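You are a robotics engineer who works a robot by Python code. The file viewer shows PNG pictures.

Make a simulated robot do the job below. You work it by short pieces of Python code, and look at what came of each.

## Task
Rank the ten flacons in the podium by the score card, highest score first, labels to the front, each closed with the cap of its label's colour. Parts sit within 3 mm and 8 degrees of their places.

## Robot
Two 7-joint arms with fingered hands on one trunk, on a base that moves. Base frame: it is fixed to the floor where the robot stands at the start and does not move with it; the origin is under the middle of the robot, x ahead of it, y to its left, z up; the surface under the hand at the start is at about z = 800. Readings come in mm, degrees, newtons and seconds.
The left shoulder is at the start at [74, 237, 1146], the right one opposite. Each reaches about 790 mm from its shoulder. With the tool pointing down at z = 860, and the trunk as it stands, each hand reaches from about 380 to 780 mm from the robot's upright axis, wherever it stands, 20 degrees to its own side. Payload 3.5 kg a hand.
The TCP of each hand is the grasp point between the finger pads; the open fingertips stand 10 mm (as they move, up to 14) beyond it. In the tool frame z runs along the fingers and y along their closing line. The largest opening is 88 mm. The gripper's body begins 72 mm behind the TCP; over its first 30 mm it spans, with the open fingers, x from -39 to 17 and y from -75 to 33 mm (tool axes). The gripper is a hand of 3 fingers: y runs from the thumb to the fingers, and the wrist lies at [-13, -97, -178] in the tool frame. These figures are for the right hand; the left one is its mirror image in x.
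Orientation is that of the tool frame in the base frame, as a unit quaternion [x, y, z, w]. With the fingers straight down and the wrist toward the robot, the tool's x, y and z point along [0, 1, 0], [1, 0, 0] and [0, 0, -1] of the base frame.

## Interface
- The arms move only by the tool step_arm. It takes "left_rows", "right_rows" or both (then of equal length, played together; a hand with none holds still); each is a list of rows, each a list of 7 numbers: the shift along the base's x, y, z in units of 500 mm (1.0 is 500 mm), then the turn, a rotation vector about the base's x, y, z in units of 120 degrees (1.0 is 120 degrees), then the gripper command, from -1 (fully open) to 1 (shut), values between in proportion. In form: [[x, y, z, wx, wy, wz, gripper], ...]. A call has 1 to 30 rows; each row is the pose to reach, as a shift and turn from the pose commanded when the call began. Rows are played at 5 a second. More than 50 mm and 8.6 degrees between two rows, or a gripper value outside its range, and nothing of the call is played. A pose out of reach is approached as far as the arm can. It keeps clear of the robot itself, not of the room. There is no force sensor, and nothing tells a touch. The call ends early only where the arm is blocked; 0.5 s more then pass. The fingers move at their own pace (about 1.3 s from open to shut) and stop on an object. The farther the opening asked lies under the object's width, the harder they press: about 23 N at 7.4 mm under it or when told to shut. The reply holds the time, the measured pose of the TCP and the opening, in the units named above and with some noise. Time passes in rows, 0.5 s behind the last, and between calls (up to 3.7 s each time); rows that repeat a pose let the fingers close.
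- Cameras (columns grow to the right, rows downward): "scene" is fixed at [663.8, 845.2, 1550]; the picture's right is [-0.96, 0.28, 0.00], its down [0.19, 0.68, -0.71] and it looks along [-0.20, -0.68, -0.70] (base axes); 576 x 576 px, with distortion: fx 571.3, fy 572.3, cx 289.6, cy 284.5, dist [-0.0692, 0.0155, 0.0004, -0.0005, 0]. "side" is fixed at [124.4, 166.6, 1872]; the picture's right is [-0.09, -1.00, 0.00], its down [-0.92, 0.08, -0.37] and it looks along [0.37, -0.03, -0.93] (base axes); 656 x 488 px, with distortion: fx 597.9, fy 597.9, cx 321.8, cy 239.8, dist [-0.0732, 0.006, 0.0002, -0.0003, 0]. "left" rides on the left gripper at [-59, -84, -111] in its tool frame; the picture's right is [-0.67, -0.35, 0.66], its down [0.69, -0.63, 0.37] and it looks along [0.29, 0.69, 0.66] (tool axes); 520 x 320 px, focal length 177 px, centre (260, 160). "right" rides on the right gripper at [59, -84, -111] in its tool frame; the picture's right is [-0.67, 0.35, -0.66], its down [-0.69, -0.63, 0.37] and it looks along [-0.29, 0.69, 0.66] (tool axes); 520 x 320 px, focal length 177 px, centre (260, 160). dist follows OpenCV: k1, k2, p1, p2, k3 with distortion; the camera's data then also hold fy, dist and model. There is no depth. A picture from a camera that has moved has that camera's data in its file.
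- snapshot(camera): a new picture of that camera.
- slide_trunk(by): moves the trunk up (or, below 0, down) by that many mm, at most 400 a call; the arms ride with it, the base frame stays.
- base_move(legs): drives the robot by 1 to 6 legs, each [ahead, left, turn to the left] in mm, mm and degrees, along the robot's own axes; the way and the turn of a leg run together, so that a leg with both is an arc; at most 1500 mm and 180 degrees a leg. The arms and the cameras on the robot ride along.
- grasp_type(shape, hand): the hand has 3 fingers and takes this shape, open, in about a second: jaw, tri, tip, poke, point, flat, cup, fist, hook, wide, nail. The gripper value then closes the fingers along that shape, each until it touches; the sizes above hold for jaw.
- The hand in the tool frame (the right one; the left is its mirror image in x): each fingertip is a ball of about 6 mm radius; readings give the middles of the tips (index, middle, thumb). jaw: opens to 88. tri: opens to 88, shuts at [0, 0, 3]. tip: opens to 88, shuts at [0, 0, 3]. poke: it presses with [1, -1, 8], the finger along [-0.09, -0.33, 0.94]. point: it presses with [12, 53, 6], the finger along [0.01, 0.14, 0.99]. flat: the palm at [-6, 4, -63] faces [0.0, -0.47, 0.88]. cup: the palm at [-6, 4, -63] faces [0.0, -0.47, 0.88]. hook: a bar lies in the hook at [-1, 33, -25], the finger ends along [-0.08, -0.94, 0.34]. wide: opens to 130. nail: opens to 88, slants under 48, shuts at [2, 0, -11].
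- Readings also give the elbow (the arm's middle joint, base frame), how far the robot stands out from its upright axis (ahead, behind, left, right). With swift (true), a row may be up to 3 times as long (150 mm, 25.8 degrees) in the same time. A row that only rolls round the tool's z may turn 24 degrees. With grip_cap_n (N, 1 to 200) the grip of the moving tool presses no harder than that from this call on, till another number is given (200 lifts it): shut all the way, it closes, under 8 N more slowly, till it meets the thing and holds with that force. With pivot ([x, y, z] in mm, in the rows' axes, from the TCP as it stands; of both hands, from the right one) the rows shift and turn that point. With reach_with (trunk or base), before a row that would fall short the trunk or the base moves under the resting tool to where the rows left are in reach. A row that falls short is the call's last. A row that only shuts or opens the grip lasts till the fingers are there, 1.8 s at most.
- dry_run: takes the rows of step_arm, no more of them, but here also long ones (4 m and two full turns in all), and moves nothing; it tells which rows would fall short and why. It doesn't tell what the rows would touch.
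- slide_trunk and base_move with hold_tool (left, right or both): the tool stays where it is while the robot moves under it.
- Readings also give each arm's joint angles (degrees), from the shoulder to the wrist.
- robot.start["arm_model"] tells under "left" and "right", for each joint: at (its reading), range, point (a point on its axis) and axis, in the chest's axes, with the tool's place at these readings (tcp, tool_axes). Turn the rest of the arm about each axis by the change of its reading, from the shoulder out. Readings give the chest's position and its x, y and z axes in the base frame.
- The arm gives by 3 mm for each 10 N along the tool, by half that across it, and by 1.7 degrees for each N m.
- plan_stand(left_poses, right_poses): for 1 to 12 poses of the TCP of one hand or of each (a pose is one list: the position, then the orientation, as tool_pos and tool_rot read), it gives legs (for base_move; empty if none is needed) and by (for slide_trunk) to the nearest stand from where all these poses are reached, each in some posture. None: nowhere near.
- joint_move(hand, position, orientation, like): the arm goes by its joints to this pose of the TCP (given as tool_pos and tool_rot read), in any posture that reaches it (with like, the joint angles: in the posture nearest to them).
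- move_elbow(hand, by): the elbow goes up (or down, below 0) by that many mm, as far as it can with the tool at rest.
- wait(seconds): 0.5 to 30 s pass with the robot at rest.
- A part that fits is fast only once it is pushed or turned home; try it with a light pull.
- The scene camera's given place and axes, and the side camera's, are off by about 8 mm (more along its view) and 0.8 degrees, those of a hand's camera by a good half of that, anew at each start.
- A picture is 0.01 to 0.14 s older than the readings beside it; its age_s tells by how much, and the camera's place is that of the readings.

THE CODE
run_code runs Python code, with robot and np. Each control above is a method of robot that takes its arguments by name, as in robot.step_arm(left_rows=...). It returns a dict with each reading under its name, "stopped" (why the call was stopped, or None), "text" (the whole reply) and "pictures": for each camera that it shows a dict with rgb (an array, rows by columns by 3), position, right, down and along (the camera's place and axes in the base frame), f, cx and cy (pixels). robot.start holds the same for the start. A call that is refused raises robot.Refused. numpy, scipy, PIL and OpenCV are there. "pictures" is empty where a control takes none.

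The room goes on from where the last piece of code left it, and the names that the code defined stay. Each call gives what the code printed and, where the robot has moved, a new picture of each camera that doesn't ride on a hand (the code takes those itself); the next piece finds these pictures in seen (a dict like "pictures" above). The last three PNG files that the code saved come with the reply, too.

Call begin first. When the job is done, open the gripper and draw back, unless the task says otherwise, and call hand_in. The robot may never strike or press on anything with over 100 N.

Request:
begin()

```text
The code runs in /workdir/runs/start0.
t: 0.0
left_tool_pos: [376.1, 205.8, 1088.2]
left_tool_rot: [0.708, 0.706, -0.001, 0.001]
left_finger_gap: 87.8
left_shape: jaw
left_fingertips: [[-5.1, 49.0, 1.8], [8.7, 49.5, 3.5], [0.0, -50.4, 1.3]]
left_joint angles: [66.8, 69.5, -18.6, 143.9, 133.7, -142.7, 132.7]
left_elbow: [263.0, 475.6, 1138.8]
right_tool_pos: [551.2, -187.2, 1071.2]
right_tool_rot: [0.707, 0.707, -0.001, 0.0]
right_finger_gap: 87.2
right_shape: jaw
right_fingertips: [[4.8, 49.3, 1.9], [-9.1, 49.9, 3.3], [-0.3, -49.3, 0.7]]
right_joint angles: [72.2, -14.6, 31.8, 108.2, 40.1, -161.4, 49.6]
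right_elbow: [318.3, -114.4, 1010.4]
trunk travel left (down, up): [-219.0, 235.0]
robot x, y, heading: [1.0, 0.0, -0.0]
stands out: [615.0, 230.0, 547.0, 318.0]
chest position: [18.0, 1.8, 1141.5]
chest axes: [[0.9887, -0.0002, -0.1499], [0.0, 1.0, -0.001], [0.1499, 0.001, 0.9887]]
at 0 s; pictures: scene, side
```

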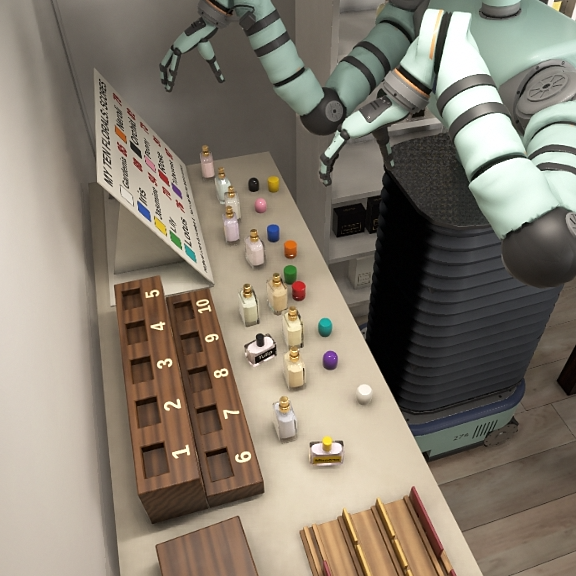

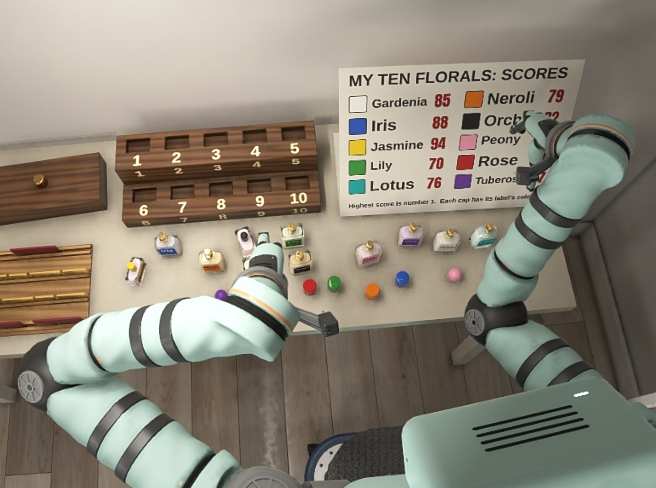

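```python
import numpy as np, cv2, json
from PIL import Image
print(robot.start.keys())
for k,v in robot.start.items():
    if k not in ('pictures','text'): print(k, v)
for c,p in robot.start['pictures'].items():
    print(c,{k:v for k,v in p.items() if k!='rgb'})
def save(p,name,s=2,crop=None):
    im=p['rgb'] if isinstance(p,dict) else p
    if crop: im=im[crop[1]:crop[3],crop[0]:crop[2]]
    im=cv2.resize(im,None,fx=s,fy=s,interpolation=cv2.INTER_CUBIC)
    Image.fromarray(im).save(name)
l=robot.snapshot(camera='left'); r=robot.snapshot(camera='right')
print(l.keys())
for c,p in l['pictures'].items():
    print(c,{k:v for k,v in p.items() if k!='rgb'})
save(l['pictures']['left'],'l.png'); save(r['pictures']['right'],'r.png')
save(robot.start['pictures']['scene'],'s.png',3,(80,50,400,530))
```

```text
dict_keys(['stopped', 'text', 't', 'left_tool_pos', 'left_tool_rot', 'left_finger_gap', 'left_shape', 'left_fingertips', 'left_joint angles', 'left_elbow', 'right_tool_pos', 'right_tool_rot', 'right_finger_gap', 'right_shape', 'right_fingertips', 'right_joint angles', 'right_elbow', 'trunk travel left (down, up)', 'robot x, y, heading', 'stands out', 'chest position', 'chest axes', 'pictures', 'arm_model'])
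stopped None
t 0.0
left_tool_pos [376.1, 205.8, 1088.2]
left_tool_rot [0.708, 0.706, -0.001, 0.001]
left_finger_gap 87.8
left_shape jaw
left_fingertips [[-5.1, 49.0, 1.8], [8.7, 49.5, 3.5], [0.0, -50.4, 1.3]]
left_joint angles [66.8, 69.5, -18.6, 143.9, 133.7, -142.7, 132.7]
left_elbow [263.0, 475.6, 1138.8]
right_tool_pos [551.2, -187.2, 1071.2]
right_tool_rot [0.707, 0.707, -0.001, 0.0]
right_finger_gap 87.2
right_shape jaw
right_fingertips [[4.8, 49.3, 1.9], [-9.1, 49.9, 3.3], [-0.3, -49.3, 0.7]]
right_joint angles [72.2, -14.6, 31.8, 108.2, 40.1, -161.4, 49.6]
right_elbow [318.3, -114.4, 1010.4]
trunk travel left (down, up) [-219.0, 235.0]
robot x, y, heading [1.0, 0.0, -0.0]
stands out [615.0, 230.0, 547.0, 318.0]
chest position [18.0, 1.8, 1141.5]
chest axes [[0.9887, -0.0002, -0.1499], [0.0, 1.0, -0.001], [0.1499, 0.001, 0.9887]]
arm_model {'left': {'at': [66.79, 69.45, -18.62, 143.93, 133.68, -142.75, 132.7], 'range': [[-66.0, 170.0], [-23.0, 147.0], [-147.0, 147.0], [2.0, 144.0], [-164.0, 164.0], [-164.0, 164.0], [-172.0, 172.0]], 'point': [[36.2, 171.9, 1.0], [54.4, 235.7, 12.6], [105.2, 310.4, 13.2], [241.2, 472.7, 34.1], [255.8, 393.5, 86.3], [236.4, 216.1, 163.2], [275.9, 216.0, 124.9]], 'axis': [[0.0011, -0.955, -0.2965], [0.3913, -0.2724, 0.879], [-0.5624, -0.8269, -0.0059], [0.5653, -0.3793, -0.7325], [0.0993, 0.9129, -0.396], [-0.8012, 0.5887, -0.1068], [-0.7167, 0.0007, 0.6974]], 'slides': [False, False, False, False, False, False, False], 'tcp': [359.3, 203.3, 2.3], 'tool_axes': [[0.0017, 1.0, 0.0008], [0.9883, -0.0018, 0.1527], [0.1527, 0.0005, -0.9883]]}, 'right': {'at': [72.18, -14.63, 31.85, 108.15, 40.07, -161.41, 49.58], 'range': [[-66.0, 170.0], [-23.0, 147.0], [-147.0, 147.0], [2.0, 144.0], [-164.0, 164.0], [-164.0, 164.0], [-172.0, 172.0]], 'point':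 [[36.2, -174.2, 0.6], [55.1, -237.5, 13.8], [128.3, -198.9, -22.4], [314.2, -115.0, -83.2], [363.4, -136.1, -3.6], [410.8, -201.7, 173.1], [450.2, -201.7, 134.7]], 'axis': [[-0.0008, -0.9556, 0.2946], [-0.3031, -0.2805, -0.9108], [0.8101, 0.4274, -0.4012], [0.2663, -0.8781, -0.3976], [0.2438, -0.3377, 0.9091], [0.8182, -0.5618, 0.122], [0.7157, 0.0004, -0.6984]], 'slides': [False, False, False, False, False, False, False], 'tcp': [533.5, -189.0, 12.0], 'tool_axes': [[0.0004, 1.0, 0.0009], [0.9885, -0.0005, 0.1512], [0.1512, 0.0008, -0.9885]]}}
scene {'position': array([ 663.8,  845.2, 1550. ]), 'right': array([-0.9612,  0.2759,  0.    ]), 'down': array([ 0.1944,  0.6772, -0.7097]), 'along': array([-0.1958, -0.6822, -0.7045]), 'f': 571.3, 'cx': 289.6, 'cy': 284.5, 'fy': 572.3, 'dist': array([-0.0692,  0.0155,  0.0004, -0.0005,  0.    ]), 'model': 'radial', 'age_s': 0.101}
right {'position': array([ 466.3, -126.1, 1181.6]), 'right': array([ 0.3493, -0.669 ,  0.6561]), 'down': array([-0.6305, -0.6859, -0.3635]), 'along': array([ 0.6931, -0.2867, -0.6613]), 'f': 176.7, 'cx': 260.0, 'cy': 160.0, 'age_s': 0.02}
left {'position': array([ 292.1,  146.5, 1198.2]), 'right': array([-0.3488, -0.6711, -0.6541]), 'down': array([-0.6288,  0.6851, -0.3678]), 'along': array([ 0.695 ,  0.2831, -0.661 ]), 'f': 176.7, 'cx': 260.0, 'cy': 160.0, 'age_s': 0.024}
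side {'position': array([ 124.4,  166.6, 1872. ]), 'right': array([-0.088 , -0.9961,  0.    ]), 'down': array([-0.9235,  0.0816, -0.3748]), 'along': array([ 0.3733, -0.033 , -0.9271]), 'f': 597.9, 'cx': 321.8, 'cy': 239.8, 'fy': 597.9, 'dist': array([-0.0732,  0.006 ,  0.0002, -0.0003,  0.    ]), 'model': 'radial', 'age_s': 0.125}
dict_keys(['stopped', 'text', 'taken', 'pictures'])
left {'position': array([ 292.1,  146.5, 1198.2]), 'right': array([-0.3488, -0.6711, -0.6541]), 'down': array([-0.6288,  0.6851, -0.3678]), 'along': array([ 0.695 ,  0.2831, -0.661 ]), 'f': 176.7, 'cx': 260.0, 'cy': 160.0, 'age_s': 0.024}
at 0 s; pictures: l.png, r.png, s.png
```

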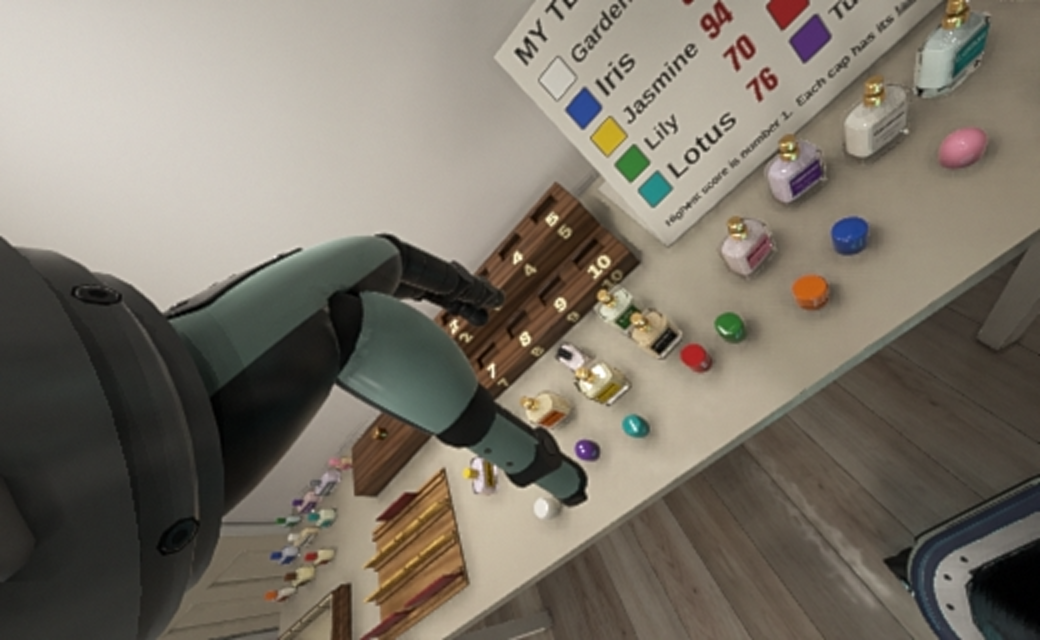

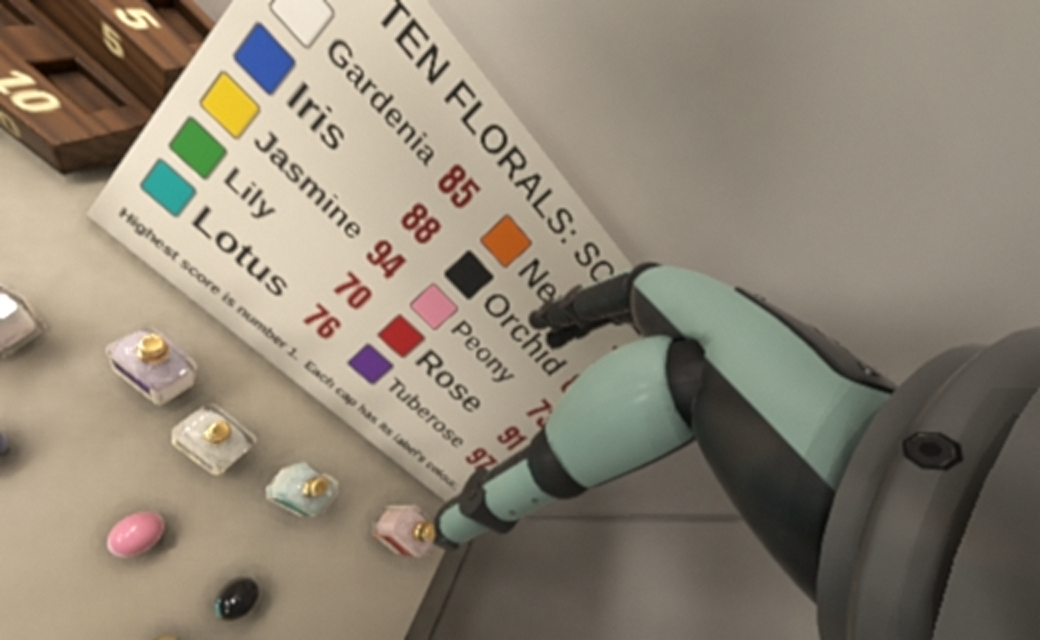

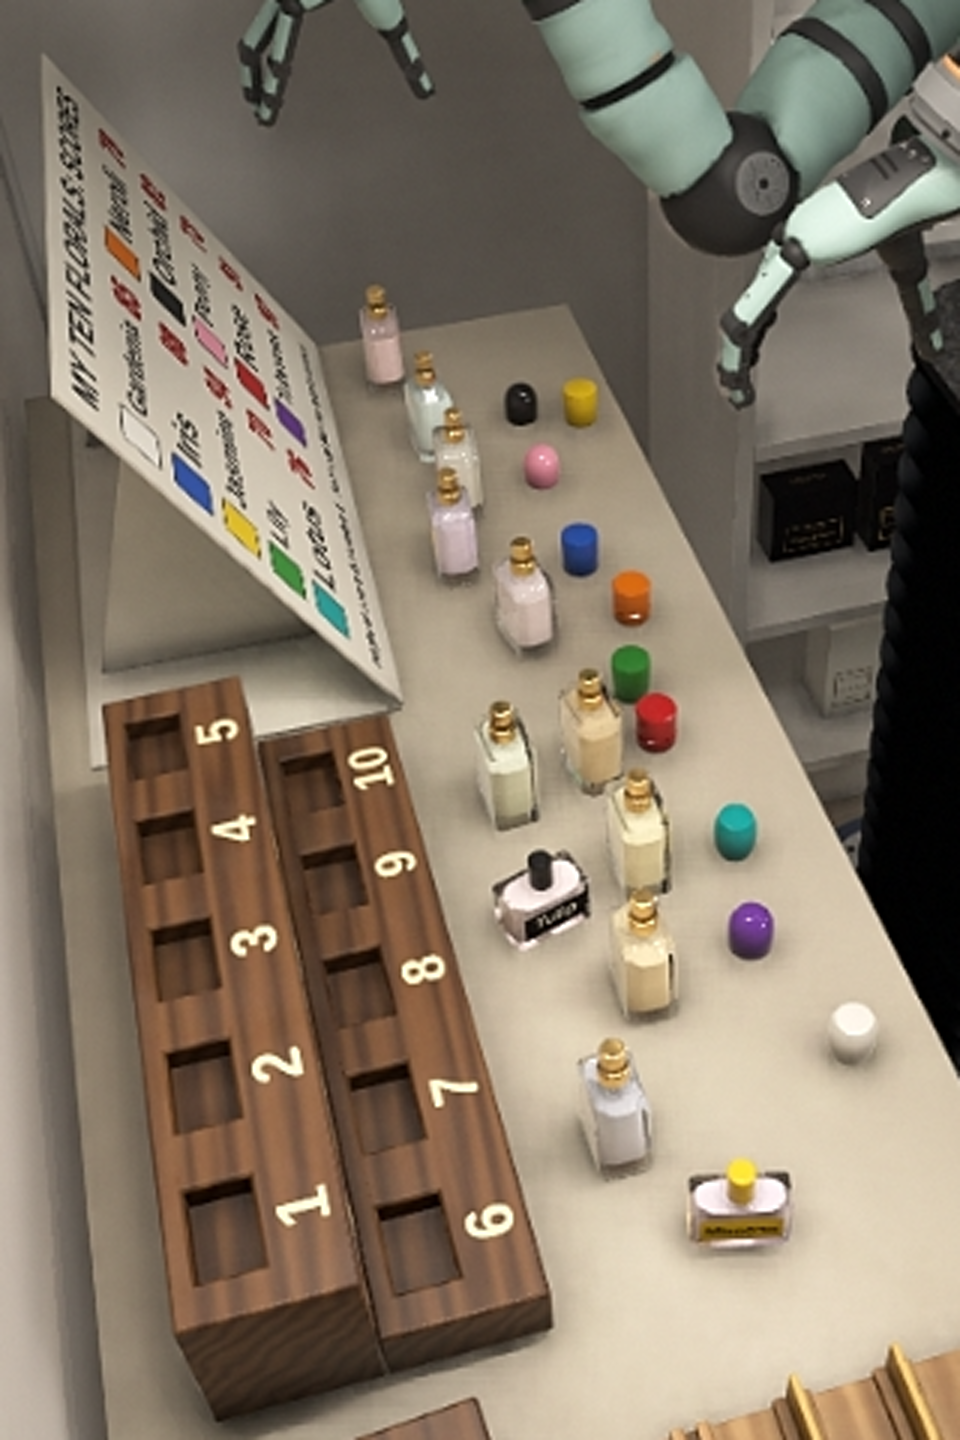

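```python
from scipy.spatial.transform import Rotation as Rot
from scipy.optimize import least_squares
def camR(c): return np.array([c['right'],c['down'],c['along']],float)
def orth(R):
    u,s,vt=np.linalg.svd(R); return u@vt
def proj(c,P):
    P=np.atleast_2d(np.array(P,float)); X=(P-c['position'])@orth(camR(c)).T
    x=X[:,0]/X[:,2]; y=X[:,1]/X[:,2]
    d=c.get('dist',None)
    if d is not None:
        r2=x*x+y*y; k=1+d[0]*r2+d[1]*r2*r2+d[4]*r2**3
        x,y=x*k+2*d[2]*x*y+d[3]*(r2+2*x*x), y*k+d[2]*(r2+2*y*y)+2*d[3]*x*y
    return np.stack([c['f']*x+c['cx'],c.get('fy',c['f'])*y+c['cy']],1)
def ray(c,uv):
    K=np.array([[c['f'],0,c['cx']],[0,c.get('fy',c['f']),c['cy']],[0,0,1.]])
    d=c.get('dist',None)
    p=cv2.undistortPoints(np.array([[uv]],float),K,None if d is None else np.array(d,float))[0,0]
    v=orth(camR(c)).T@np.array([p[0],p[1],1]); return v/np.linalg.norm(v)
def onz(c,uv,z):
    v=ray(c,uv); return c['position']+v*(z-c['position'][2])/v[2]
def tri(obs):
    A=np.zeros((3,3));b=np.zeros(3)
    for c,uv in obs:
        v=ray(c,uv); M=np.eye(3)-np.outer(v,v); A+=M;b+=M@c['position']
    P=np.linalg.solve(A,b)
    return P,[float(np.linalg.norm(proj(c,P)[0]-uv)) for c,uv in obs]
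np.set_printoptions(precision=1,suppress=True,linewidth=160)
S0=robot.start['pictures']['scene']; D0=robot.start['pictures']['side']
pairs={'iris top':((284,400),(165,238)),'neroli':((294,353),(208,254)),'lily':((247,287),(293,227)),'orchid':((276,277),(300,254)),
'peony':((254,233),(367,247)),'tube':((229,209),(411,228)),'gard':((231,189),(448,234)),'lotus':((221,170),(487,227)),
'red cap':((299,286),(309,286)),'green':((290,270),(334,282)),'orange':((290,245),(373,290)),'blue':((273,229),(403,278)),'pink':((261,202),(455,274)),
'p1':((154,461),(137,143)),'p5':((132,299),(294,132)),'p6':((220,464),(143,194)),'p10':((184,311),(298,182))}
for k,(a,b) in pairs.items(): print(k,*tri([(S0,a),(D0,b)]))
save(D0,'d.png',3,(100,100,520,330))
```

```text
iris top [549.5 412.6 882.3] [1.3756059370180749, 1.0636106822918339]
neroli [512.7 336.  880.5] [1.2705577060915365, 1.0677083382514418]
lily [549.6 182.3 882.1] [1.7541729087322686, 1.609699414487646]
orchid [497.1 173.4 882.4] [1.4302515120902446, 1.3619117776045198]
peony [503.2  52.1 881.3] [0.3931601775961908, 0.40241201097296214]
tube [532.7 -31.4 881.2] [0.31948068270130997, 0.33736106468084937]
gard [515.4 -96.5 880.1] [0.20929247718898597, 0.23110425703997506]
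lotus [ 522.1 -169.5  880.4] [0.08702037073535798, 0.09938223272722005]
red cap [451.9 161.7 836.9] [0.9200096445395108, 0.9002185476943373]
green [455.6 115.9 835.4] [1.0816568367476496, 1.0859636983589842]
orange [435.3  46.6 832.8] [0.8461371291133957, 0.89417209740452]
blue [453.7 -11.2 831. ] [0.8148173544447921, 0.8797788235330992]
pink [ 454.  -109.1  827.4] [0.7384848862422256, 0.8379729017134174]
p1 [735.6 464.8 902.5] [5.102765428725611, 3.3475493855249274]
p5 [737.2 167.4 894.6] [3.7236174322327367, 3.097083198808621]
p6 [655.1 464.7 851.8] [3.4580718499920655, 2.4080636055183255]
p10 [659.  167.2 841.7] [2.707308885861213, 2.350756659096063]
at 0 s; pictures: d.png
```

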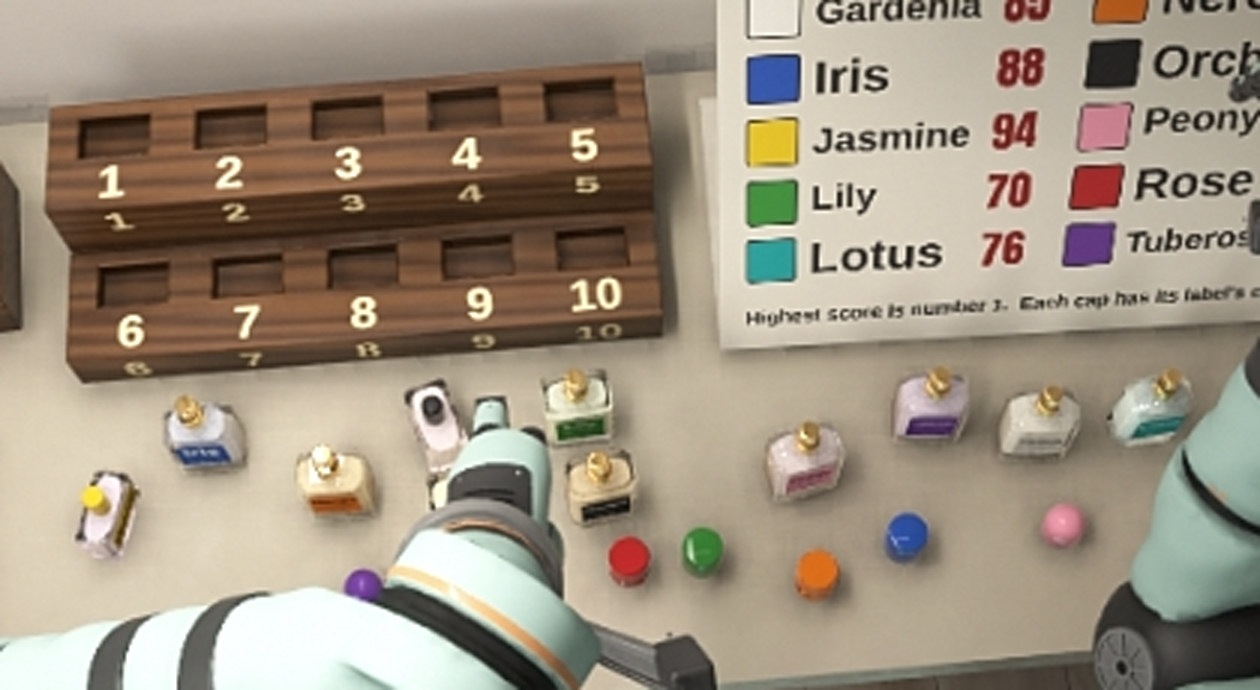

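```python
print('table edge',onz(D0,(400,323),800),onz(D0,(575,307),800),onz(D0,(100,345),800), onz(S0,(270,152),800),onz(S0,(483,575),800))
print('wall floor',onz(D0,(590,240),0),onz(D0,(650,390),0))
print('base front',onz(D0,(330,440),250),onz(D0,(370,433),250),onz(D0,(370,433),800))
print('card corners',tri([(S0,(95,68)),(D0,(585,59))]),tri([(S0,(97,181)),(D0,(339,68))]),tri([(S0,(214,284)),(D0,(341,216))]))
print('leg',onz(D0,(458,358),0))
q=[0.7071,0.7071,0,0]
def ps(L):
    r=robot.plan_stand(left_poses=[list(p)+q for p in L]); print(r['text'])
ps([(737,465,930),(737,465,1010),(737,167,1010),(450,400,830),(450,160,820),(500,170,850)])
ps([(737,465,930),(737,465,1010),(737,167,1010),(450,400,830),(450,-11,820),(530,-31,850)])
ps([(530,-260,850),(420,-200,820),(450,-11,820)])
ps([(737,465,930),(737,465,1010),(530,-260,850),(420,-200,820),(450,-11,820)])
```

```text
table edge [379.4  -0.  800. ] [ 378.9 -332.8  800. ] [385.3 550.1 800. ] [ 374.8 -335.1  800. ] [364.5 681.7 800. ]
wall floor [ 796.6 -816.1    0. ] [ 280.1 -883.4    0. ]
base front [217.3 137.  250. ] [225.4  31.5 250. ] [191.2  77.3 800. ]
card corners (array([ 737.5, -336.2, 1062.6]), [2.1106757688715136, 2.4304243408959145]) (array([ 747.5,   83.9, 1066.6]), [2.5756122361630327, 2.271406119183156]) (array([594.3,  88.9, 812.6]), [1.7413734882073781, 1.6415075738570493])
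leg [ 440.9 -291.7    0. ]
legs: [[150.0, 75.0, 0.0]]
by: 0.0
legs: [[75.0, 75.0, 0.0], [0.0, 0.0, -15.0]]
by: 0.0
legs: [[0.0, -150.0, 0.0]]
by: -200.0
legs: [[75.0, 150.0, 0.0], [0.0, 0.0, -60.0]]
by: 0.0
at 0 s; pictures: scene, side
```

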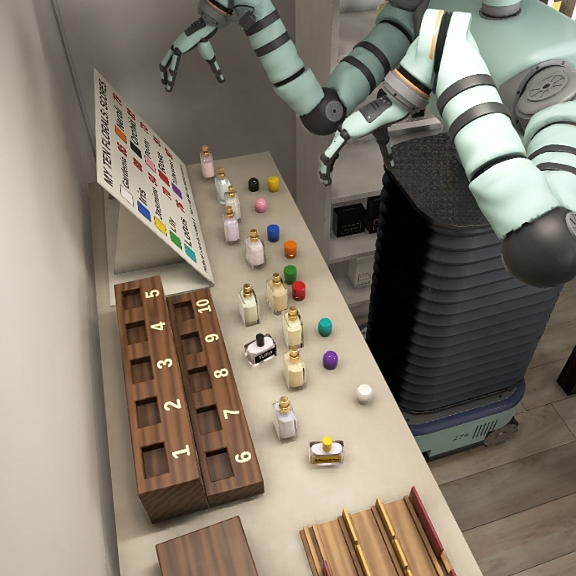

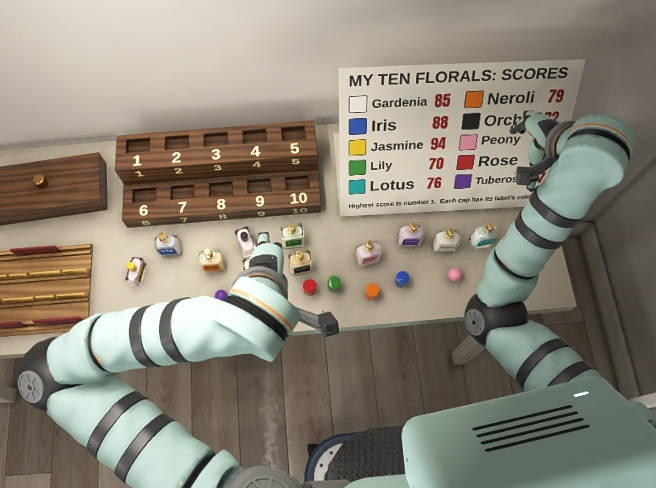

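```python
QD=Rot.from_quat([0.70710678,0.70710678,0,0])
ST={'last':robot.start}
GR={'left':-1.0,'right':-1.0}
def upd(r):
    if 'left_tool_pos' in r: ST['last']=r
    return r
def pose(h='left',r=None):
    r=r or ST['last']; return np.array(r[h+'_tool_pos'],float),Rot.from_quat(r[h+'_tool_rot'])
def mkrows(p0,R0,wps,step=35,astep=6.0,g0=-1):
    rows=[];pp,Rp,gp=p0,R0,g0
    for w in wps:
        p,R,g=w[:3]; st=w[3] if len(w)>3 else step
        p=np.array(p,float)
        rv=(R*Rp.inv()).as_rotvec()
        n=max(1,int(np.ceil(max(np.linalg.norm(p-pp)/st,np.degrees(np.linalg.norm(rv))/astep))))
        for i in range(1,n+1):
            t=i/n; pi=pp+(p-pp)*t; Ri=Rot.from_rotvec(rv*t)*Rp
            rows.append([*((pi-p0)/500),*(np.degrees((Ri*R0.inv()).as_rotvec())/120),float(g)])
        pp,Rp=p,R
    return [[float(x) for x in r] for r in rows]
def dry(h,wps,step=200):
    p0,R0=pose(h); rows=mkrows(p0,R0,wps,step,30)
    r=robot.dry_run(**{h+'_rows':rows}); print(r['text']); return r
print(dry('right',[((420,-260,1120),QD,-1)]).keys())
print(dry('right',[((400,-330,1120),Rot.from_euler('z',-20,degrees=True)*QD,-1)]).keys())
```

```text
right hand would fall short: row 1 (row 1: the arm would meet the robot's body; short by 148.0 mm and 0.0 degrees; another posture of the arm reaches the last pose; with reach_with the robot looks for a place from which the rows are in reach)
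right fingertips at the last pose, as now bent (base frame): [[467.0, -256.0, 1119.0], [468.0, -270.0, 1118.0], [368.0, -261.0, 1120.0]]
dict_keys(['stopped', 'text', 'right hand would fall short', 'right fingertips at the last pose, as now bent (base frame)', 'pictures'])
right hand would fall short: row 1, 2 (row 1: the arm would meet the robot's body; short by 94.0 mm and 9.0 degrees; another posture of the arm reaches the last pose; with reach_with the robot looks for a place from which the rows are in reach)
right fingertips at the last pose, as now bent (base frame): [[446.0, -343.0, 1119.0], [442.0, -356.0, 1118.0], [351.0, -314.0, 1120.0]]
dict_keys(['stopped', 'text', 'right hand would fall short', 'right fingertips at the last pose, as now bent (base frame)', 'pictures'])
at 0 s; pictures: scene, side
```

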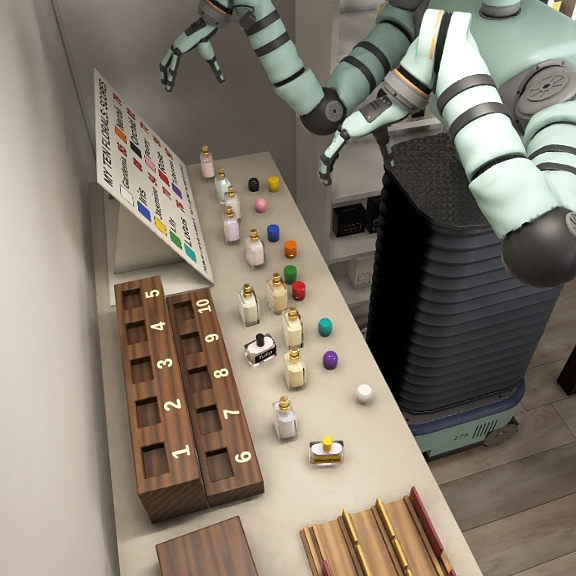

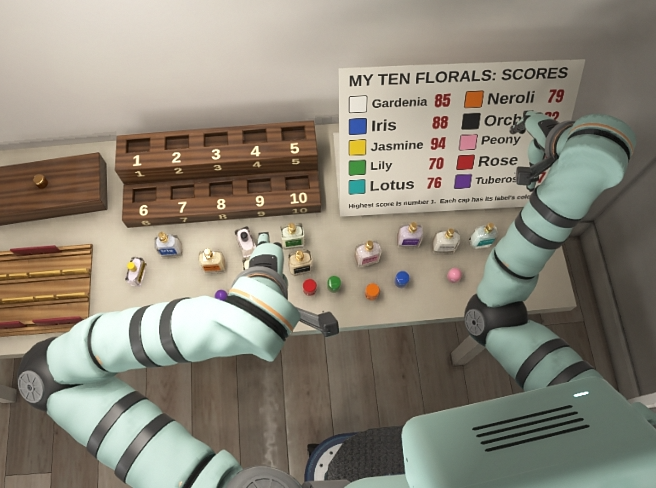

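```python
AM=robot.start['arm_model']
def fk_chest(h,q,full=False):
    m=AM[h]; R=np.eye(3); t=np.zeros(3); pts=[]
    for i in range(7):
        a=np.array(m['axis'][i]); a=a/np.linalg.norm(a); p=np.array(m['point'][i])
        pts.append(R@p+t)
        Ri=Rot.from_rotvec(a*np.radians(q[i]-m['at'][i])).as_matrix()
        t=t+R@(p-Ri@p); R=R@Ri
    P=R@np.array(m['tcp'])+t; T=R@orth(np.array(m['tool_axes']).T)
    return (P,T,np.array(pts)) if full else (P,T)
def chest(r=None):
    r=r or ST['last']; return np.array(r['chest position']),orth(np.array(r['chest axes']).T)
def fk(h,q,r=None):
    c,C=chest(r); P,T,pts=fk_chest(h,q,True); return C@P+c,C@T,pts@C.T+c
for h in('left','right'):
    P,T,pts=fk(h,robot.start[h+'_joint angles']); print(P,Rot.from_matrix(T).as_quat().round(3).tolist()); print(pts)
qa=np.array(robot.start['right_joint angles']); qb=np.array(robot.start['left_joint angles'])
for t in np.linspace(0,1,9):
    P,T,pts=fk('right',qa+(qb-qa)*t); print(P,T[:,2].round(2).tolist(),pts[3],pts[5])
```

```text
[ 373.6  205.2 1089.9] [0.707, 0.707, 0.0, 0.001]
[[  53.9  173.7 1136.9]
 [  73.7  237.5 1145.6]
 [ 124.   312.2 1138.5]
 [ 261.4  474.6 1138.8]
 [ 283.8  395.5 1188.3]
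 [ 276.3  218.2 1267.4]
 [ 309.6  218.  1223.6]]
[ 547.3 -187.3 1074.1] [0.707, 0.707, 0.001, 0.001]
[[  53.9 -172.4 1136.8]
 [  74.5 -235.7 1147.1]
 [ 141.5 -197.2 1100.4]
 [ 316.3 -113.4 1012.4]
 [ 376.7 -134.4 1083.8]
 [ 449.8 -199.8 1251.7]
 [ 483.1 -199.8 1207.8]]
[ 547.3 -187.3 1074.1] [0.0, -0.0, -1.0] [ 316.3 -113.4 1012.4] [ 449.8 -199.8 1251.7]
[ 558.8 -208.2 1133.2] [0.23, 0.06, -0.97] [ 336.7 -161.8 1015.4] [ 422.4 -223.3 1282.7]
[ 554.1 -214.6 1184.6] [0.41, 0.09, -0.91] [ 349.2 -212.3 1022.5] [ 392.5 -234.5 1305.7]
[ 537.6 -207.5 1219. ] [0.51, 0.12, -0.85] [ 353.6 -263.2 1033.6] [ 363.6 -236.2 1319.4]
[ 514.  -192.7 1230.3] [0.54, 0.15, -0.83] [ 349.8 -313.  1048.4] [ 338.1 -231.6 1323.6]
[ 486.4 -178.3 1217.2] [0.49, 0.15, -0.86] [ 338.2 -360.3 1066.7] [ 317.  -224.4 1319. ]
[ 455.4 -172.7 1183.7] [0.39, 0.12, -0.91] [ 319.1 -403.7 1088.2] [ 300.5 -218.  1306.7]
[ 418.8 -181.2 1137.9] [0.22, 0.07, -0.97] [ 293.2 -441.7 1112.4] [ 287.4 -215.  1288.8]
[ 373.6 -204.  1089.8] [0.0, 0.0, -1.0] [ 261.4 -473.4 1138.7] [ 276.2 -216.9 1267.4]
at 0 s; pictures: none, as the robot has not moved
```

```python
save(S0,'s.png',4,(280,0,480,400))
save(D0,'d.png',4,(500,100,656,488))
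for uv in [(368,325),(355,320),(345,300)]: print(onz(S0,uv,0))
```

```text
[  18.7 -379.2    0. ]
[  55.2 -414.7   -0. ]
[  56.  -519.1    0. ]
at 0 s; pictures: s.png, d.png
```

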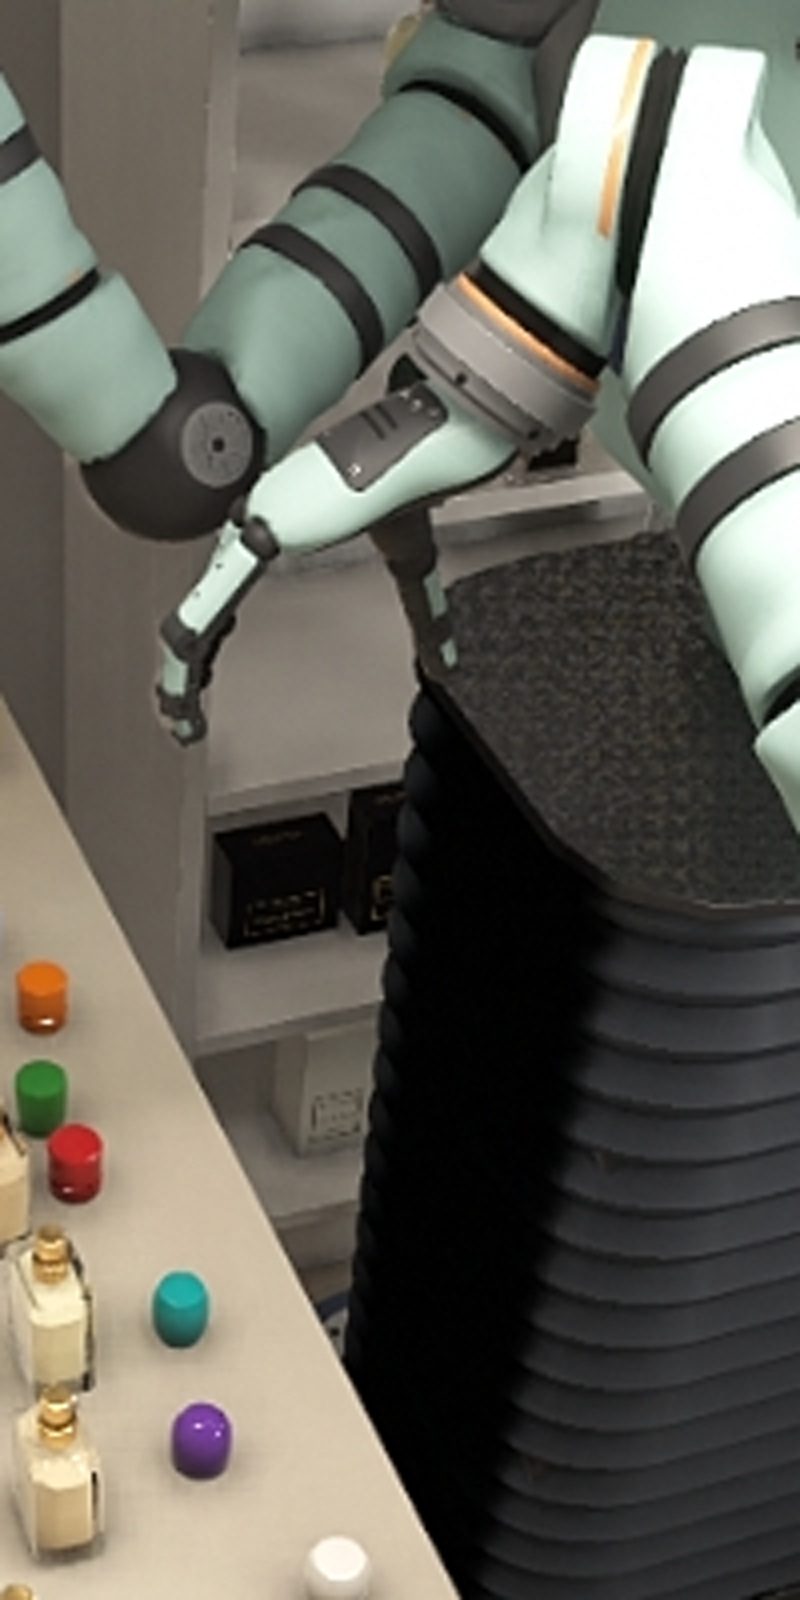

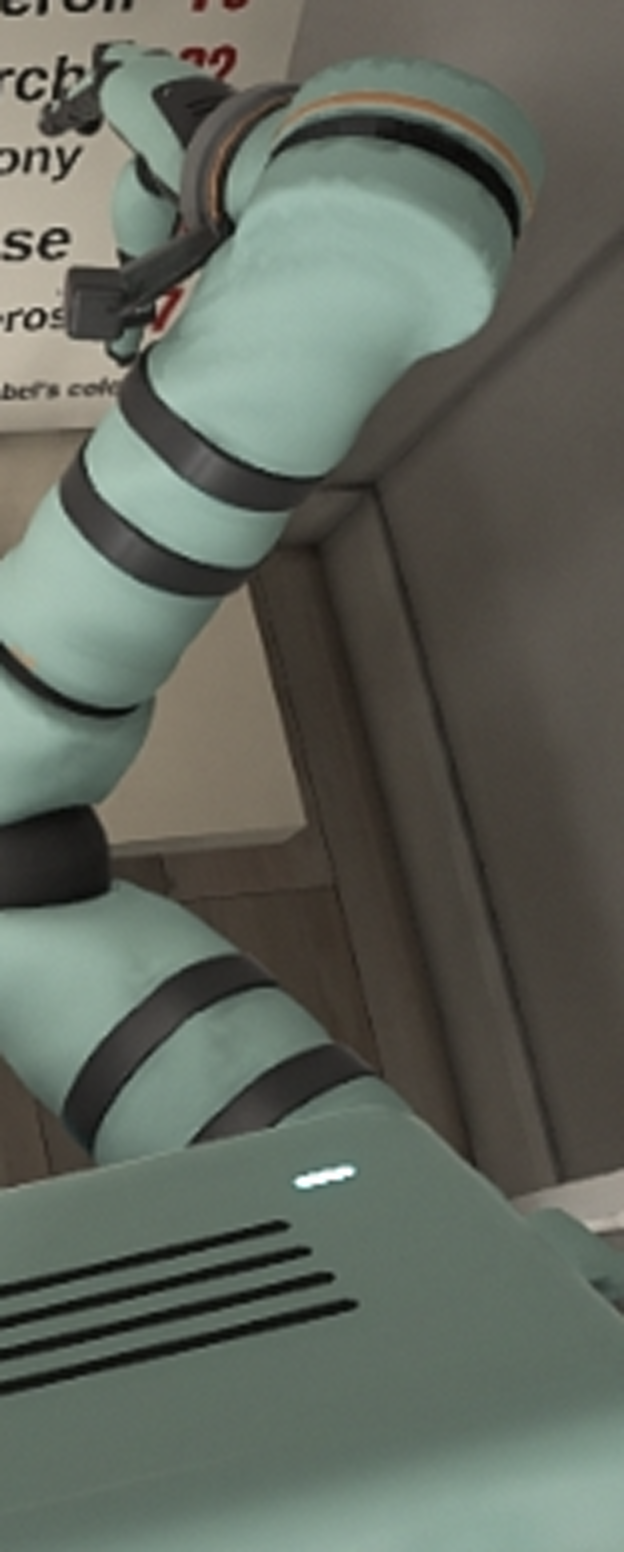

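```python
r=upd(robot.base_move(legs=[[0,130,0]])); print(r['text'])
r=upd(robot.joint_move(hand='right',position=[390,-90,1100],orientation=[0.7071,0.7071,0,0],like=[66.8,62,-14,140,125,-145,125])); print(r['text'])
```

```text
t: 1.7
left_tool_pos: [375.4, 341.3, 1085.7]
left_tool_rot: [0.706, 0.708, -0.002, 0.001]
left_finger_gap: 87.8
left_shape: jaw
left_fingertips: [[-5.1, 49.0, 1.8], [8.7, 49.5, 3.5], [0.0, -50.4, 1.3]]
left_joint angles: [66.7, 69.5, -18.5, 144.0, 133.7, -142.6, 132.6]
left_elbow: [257.5, 604.7, 1139.3]
right_tool_pos: [551.2, -51.3, 1072.2]
right_tool_rot: [0.706, 0.708, -0.003, 0.0]
right_finger_gap: 87.3
right_shape: jaw
right_fingertips: [[4.8, 49.3, 1.9], [-9.1, 49.9, 3.3], [-0.3, -49.3, 0.7]]
right_joint angles: [72.3, -14.7, 31.9, 108.1, 40.0, -161.5, 49.6]
right_elbow: [314.9, 19.4, 1013.3]
trunk travel left (down, up): [-219.0, 235.0]
robot x, y, heading: [3.7, 132.2, 0.3]
stands out: [614.0, 230.0, 550.0, 316.0]
chest position: [16.5, 134.2, 1142.3]
chest axes: [[0.9887, 0.0029, -0.1499], [-0.0034, 1.0, -0.003], [0.1499, 0.0035, 0.9887]]
t: 4.5
left_tool_pos: [375.8, 335.7, 1086.6]
left_tool_rot: [0.706, 0.708, -0.002, 0.001]
left_finger_gap: 87.8
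left_shape: jaw
left_fingertips: [[-5.1, 49.0, 1.8], [8.7, 49.5, 3.5], [0.0, -50.4, 1.3]]
left_joint angles: [66.4, 69.3, -18.6, 143.9, 133.4, -142.7, 132.6]
left_elbow: [259.5, 602.6, 1138.1]
right_tool_pos: [391.4, -89.6, 1098.5]
right_tool_rot: [0.707, 0.707, 0.0, 0.0]
right_finger_gap: 87.8
right_shape: jaw
right_fingertips: [[4.8, 49.3, 1.9], [-9.1, 49.9, 3.3], [-0.3, -49.3, 0.7]]
right_joint angles: [64.5, 72.6, -15.9, 140.2, 130.2, -137.5, 123.2]
right_elbow: [245.0, -352.8, 1142.5]
trunk travel left (down, up): [-219.0, 235.0]
robot x, y, heading: [3.7, 131.9, 0.3]
stands out: [455.0, 230.0, 546.0, 556.0]
chest position: [17.3, 131.7, 1142.7]
chest axes: [[0.9889, 0.0031, -0.1488], [-0.0031, 1.0, 0.0], [0.1488, 0.0005, 0.9889]]
at 4 s; pictures: scene, side
```

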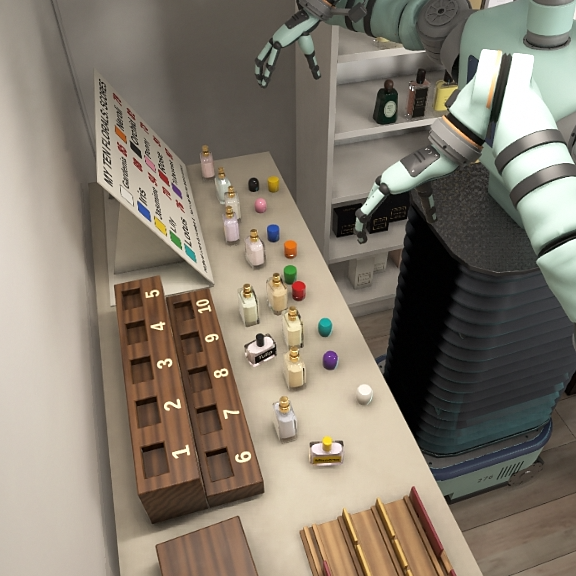

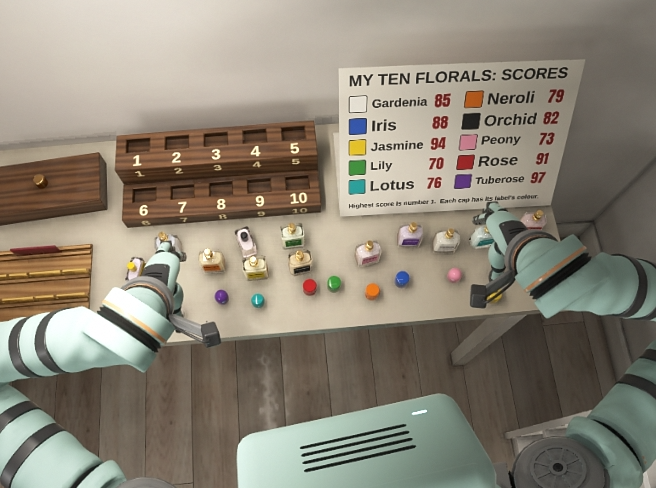

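```python
save(seen['side'],'d.png',4,(330,50,600,225))
r=upd(robot.slide_trunk(by=100))
r=upd(robot.base_move(legs=[[110,0,0]])); print(r['text'])
def short(r,h='left'):
    p,R=pose(h,r); e=(R*QD.inv()).as_rotvec(degrees=True)
    return f"t={r['t']} p={p} rot={e} gap={r[h+'_finger_gap']} elbow={np.array(r[h+'_elbow'])} stopped={r['stopped']}"
for p in [(737,465,930),(737,167,930),(657,167,880),(440,240,820),(430,400,820),(435,46,820),(530,-31,850),(515,-96,850)]:
    p0,R0=pose('left'); 
    r=robot.dry_run(left_rows=mkrows(p0,R0,[((p[0],p[1],1050),QD,-1),(p,QD,-1)],100,30)); print(p,r['text'].split('\n')[0])
```

```text
t: 7.1
left_tool_pos: [481.2, 340.1, 1092.4]
left_tool_rot: [0.704, 0.71, 0.001, -0.002]
left_finger_gap: 87.8
left_shape: jaw
left_fingertips: [[-5.1, 49.0, 1.8], [8.7, 49.5, 3.5], [0.0, -50.4, 1.3]]
left_joint angles: [70.5, 74.7, -23.6, 143.9, 128.8, -132.7, 126.8]
left_elbow: [351.8, 616.4, 1167.0]
right_tool_pos: [499.3, -88.6, 1104.3]
right_tool_rot: [0.705, 0.71, 0.0, 0.0]
right_finger_gap: 87.8
right_shape: jaw
right_fingertips: [[4.8, 49.3, 1.9], [-9.1, 49.9, 3.3], [-0.3, -49.3, 0.7]]
right_joint angles: [67.6, 77.2, -20.0, 140.2, 127.2, -129.6, 118.9]
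right_elbow: [347.4, -358.5, 1166.7]
trunk travel left (down, up): [-222.0, 233.0]
robot x, y, heading: [104.5, 129.1, 0.7]
stands out: [453.0, 254.0, 553.0, 561.0]
chest position: [124.8, 131.0, 1144.9]
chest axes: [[0.9891, 0.0083, -0.1467], [-0.0084, 1.0, 0.0], [0.1467, 0.0012, 0.9892]]
(737, 465, 930) every row is in reach
(737, 167, 930) every row is in reach
(657, 167, 880) every row is in reach
(440, 240, 820) left hand would fall short: row 1, 2, 3, 4, 5 (row 1: joint 4, 6 at its end (1 is at the shoulder); short by 47.0 mm and 0.0 degrees; another posture of the arm reaches the last pose; with reach_with the robot looks for a place from which the rows are in reach)
(430, 400, 820) left hand would fall short: row 1, 2, 3, 4 (row 1: joint 4 at its end (1 is at the shoulder); short by 85.0 mm and 0.0 degrees; the last pose is in reach with the trunk moved by 50.0 mm; with reach_with the robot looks for a place from which the rows are in reach)
(435, 46, 820) every row is in reach
(530, -31, 850) left hand would fall short: row 4, 5, 6 (row 4: the arm would meet the other arm; short by 46.0 mm and 0.0 degrees; another posture of the arm reaches the last pose; with reach_with the robot looks for a place from which the rows are in reach)
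(515, -96, 850) left hand would fall short: row 4, 5, 6, 7 (row 4: the arm would meet the other arm; short by 35.0 mm and 0.0 degrees; another posture of the arm reaches the last pose; with reach_with the robot looks for a place from which the rows are in reach)
at 7 s; pictures: scene, side, d.png
```

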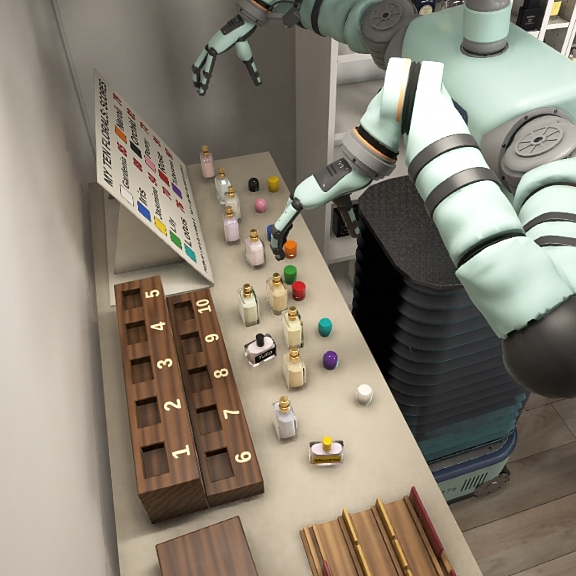

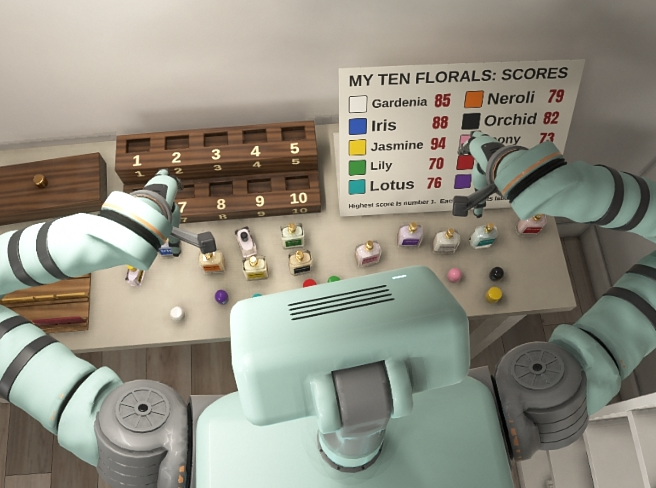

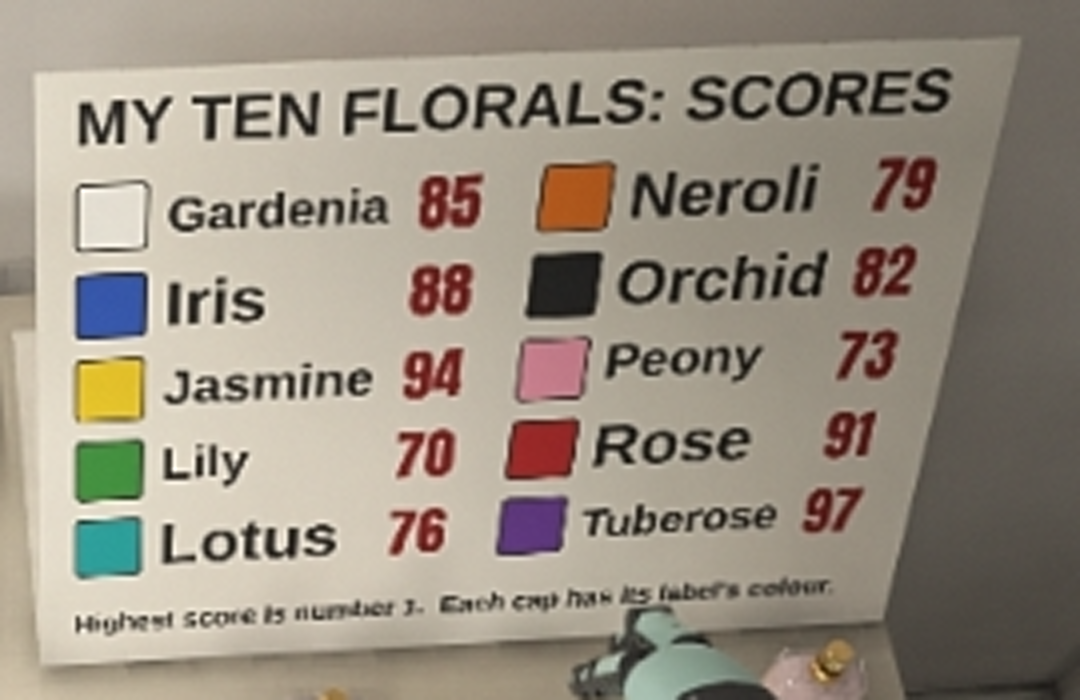

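```python
r=upd(robot.slide_trunk(by=100)); print(r['text'])
```

```text
t: 8.9
left_tool_pos: [482.6, 339.3, 1191.8]
left_tool_rot: [0.704, 0.71, 0.001, -0.001]
left_finger_gap: 87.8
left_shape: jaw
left_fingertips: [[-5.1, 49.0, 1.8], [8.7, 49.5, 3.5], [0.0, -50.4, 1.3]]
left_joint angles: [87.1, 84.3, -55.4, 139.6, 111.7, -103.2, 109.9]
left_elbow: [294.4, 620.1, 1339.8]
right_tool_pos: [501.1, -87.2, 1202.7]
right_tool_rot: [0.705, 0.71, 0.0, 0.0]
right_finger_gap: 87.8
right_shape: jaw
right_fingertips: [[4.8, 49.3, 1.9], [-9.1, 49.9, 3.3], [-0.3, -49.3, 0.7]]
right_joint angles: [83.6, 86.2, -51.1, 135.8, 112.7, -102.5, 103.6]
right_elbow: [290.3, -361.1, 1337.4]
trunk travel left (down, up): [-322.0, 133.0]
robot x, y, heading: [104.2, 129.1, 0.7]
stands out: [455.0, 254.0, 550.0, 557.0]
chest position: [96.4, 132.1, 1243.8]
chest axes: [[0.9986, 0.0084, -0.053], [-0.0084, 1.0, 0.0001], [0.053, 0.0003, 0.9986]]
at 9 s; pictures: scene, side
```

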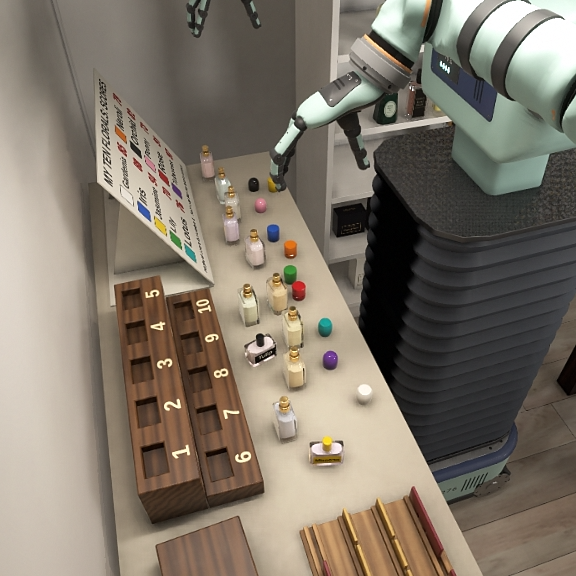

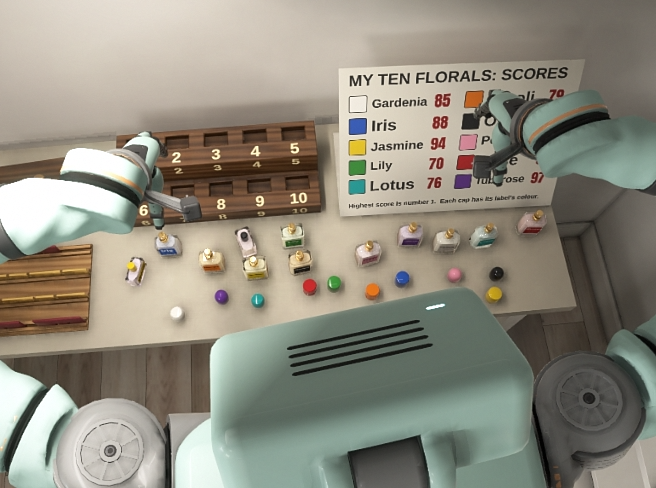

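```python
S1=seen['scene']; D1=seen['side']
def E(rx=0,ry=0,rz=0): return Rot.from_euler('z',rz,degrees=True)*Rot.from_euler('y',ry,degrees=True)*Rot.from_euler('x',rx,degrees=True)*QD
def gv(gap): return float(np.clip(1-2*gap/88.0,-1,1))
class Short(Exception): pass
def go(wps,h='left',step=35,astep=6.0,check=True,hold=0,**kw):
    """wps: list of (pos,R[,grip[,step]]) absolute, from the measured pose"""
    W=[]
    for w in wps:
        g=w[2] if len(w)>2 and w[2] is not None else GR[h]
        GR[h]=g; W.append((w[0],w[1],g)+tuple(w[3:]))
    p0,R0=pose(h); rows=mkrows(p0,R0,W,step,astep)
    rows+= [rows[-1]]*hold
    assert len(rows)<=30, len(rows)
    if check:
        d=robot.dry_run(**{h+'_rows':rows})
        if 'every row is in reach' not in d['text']: raise Short(d['text'])
    r=upd(robot.step_arm(**{h+'_rows':rows},**kw))
    if r['stopped']: print('STOPPED',r['text']); raise Short(r['stopped'])
    return r
VIEWS=[]
def snap(h='left',tag=''):
    r=upd(robot.wait(seconds=0.5))
    p=robot.snapshot(camera=h)['pictures'][h]
    v=dict(p); v['tp'],v['tR']=pose(h,r); v['h']=h; v['tag']=tag; v['r']={k:x for k,x in r.items() if k not in('pictures','text')}
    VIEWS.append(v); return v
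r=go([((600,330,1020),QD)]); print(short(r)); print(r['text']); print(r['pictures'].keys())
for i in range(4):
    v=snap(); print(v['tp'],v['r']['left_tool_rot'],v['position'],v['right'].round(4).tolist())
save(v,'l.png',2)
```

```text
t=10.6 p=[ 596.4  329.4 1019. ] rot=[0.2 0.3 0. ] gap=87.8 elbow=[ 355.1  589.9 1219.3] stopped=None
t: 10.6
left_tool_pos: [596.4, 329.4, 1019.0]
left_tool_rot: [0.707, 0.707, -0.001, -0.003]
left_finger_gap: 87.8
left_shape: jaw
left_fingertips: [[-5.1, 49.0, 1.8], [8.7, 49.5, 3.5], [0.0, -50.4, 1.3]]
left_joint angles: [64.3, 64.2, -64.0, 117.7, 72.4, -87.0, 97.3]
left_elbow: [355.1, 589.9, 1219.3]
right_tool_pos: [500.1, -86.6, 1204.0]
right_tool_rot: [0.705, 0.71, 0.001, 0.001]
right_finger_gap: 87.8
right_shape: jaw
right_fingertips: [[4.8, 49.3, 1.9], [-9.1, 49.9, 3.3], [-0.3, -49.3, 0.7]]
right_joint angles: [83.7, 86.5, -50.9, 136.2, 112.9, -102.5, 103.8]
right_elbow: [290.0, -363.2, 1336.6]
left joints allow a turn about the tool's z of: [150.0, -50.0]
trunk travel left (down, up): [-322.0, 133.0]
robot x, y, heading: [104.2, 129.1, 0.7]
stands out: [555.0, 254.0, 517.0, 557.0]
chest position: [96.4, 132.1, 1243.9]
chest axes: [[0.9986, 0.0085, -0.053], [-0.0085, 1.0, 0.0002], [0.053, 0.0003, 0.9986]]
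dict_keys([])
[ 597.3  329.9 1019.1] [0.707, 0.707, 0.0, -0.001] [ 514.   269.2 1129.7] [-0.3499, -0.6676, -0.6571]
[ 597.   330.  1019.4] [0.706, 0.708, 0.0, -0.001] [ 513.6  269.3 1129.9] [-0.3495, -0.6677, -0.6573]
[ 596.9  329.9 1019.5] [0.707, 0.707, 0.0, -0.001] [ 513.6  269.3 1130. ] [-0.3495, -0.6677, -0.6572]
[ 597.   329.9 1019.5] [0.707, 0.707, 0.0, -0.001] [ 513.6  269.3 1130. ] [-0.3495, -0.6677, -0.6572]
at 13 s; pictures: scene, side, l.png
```

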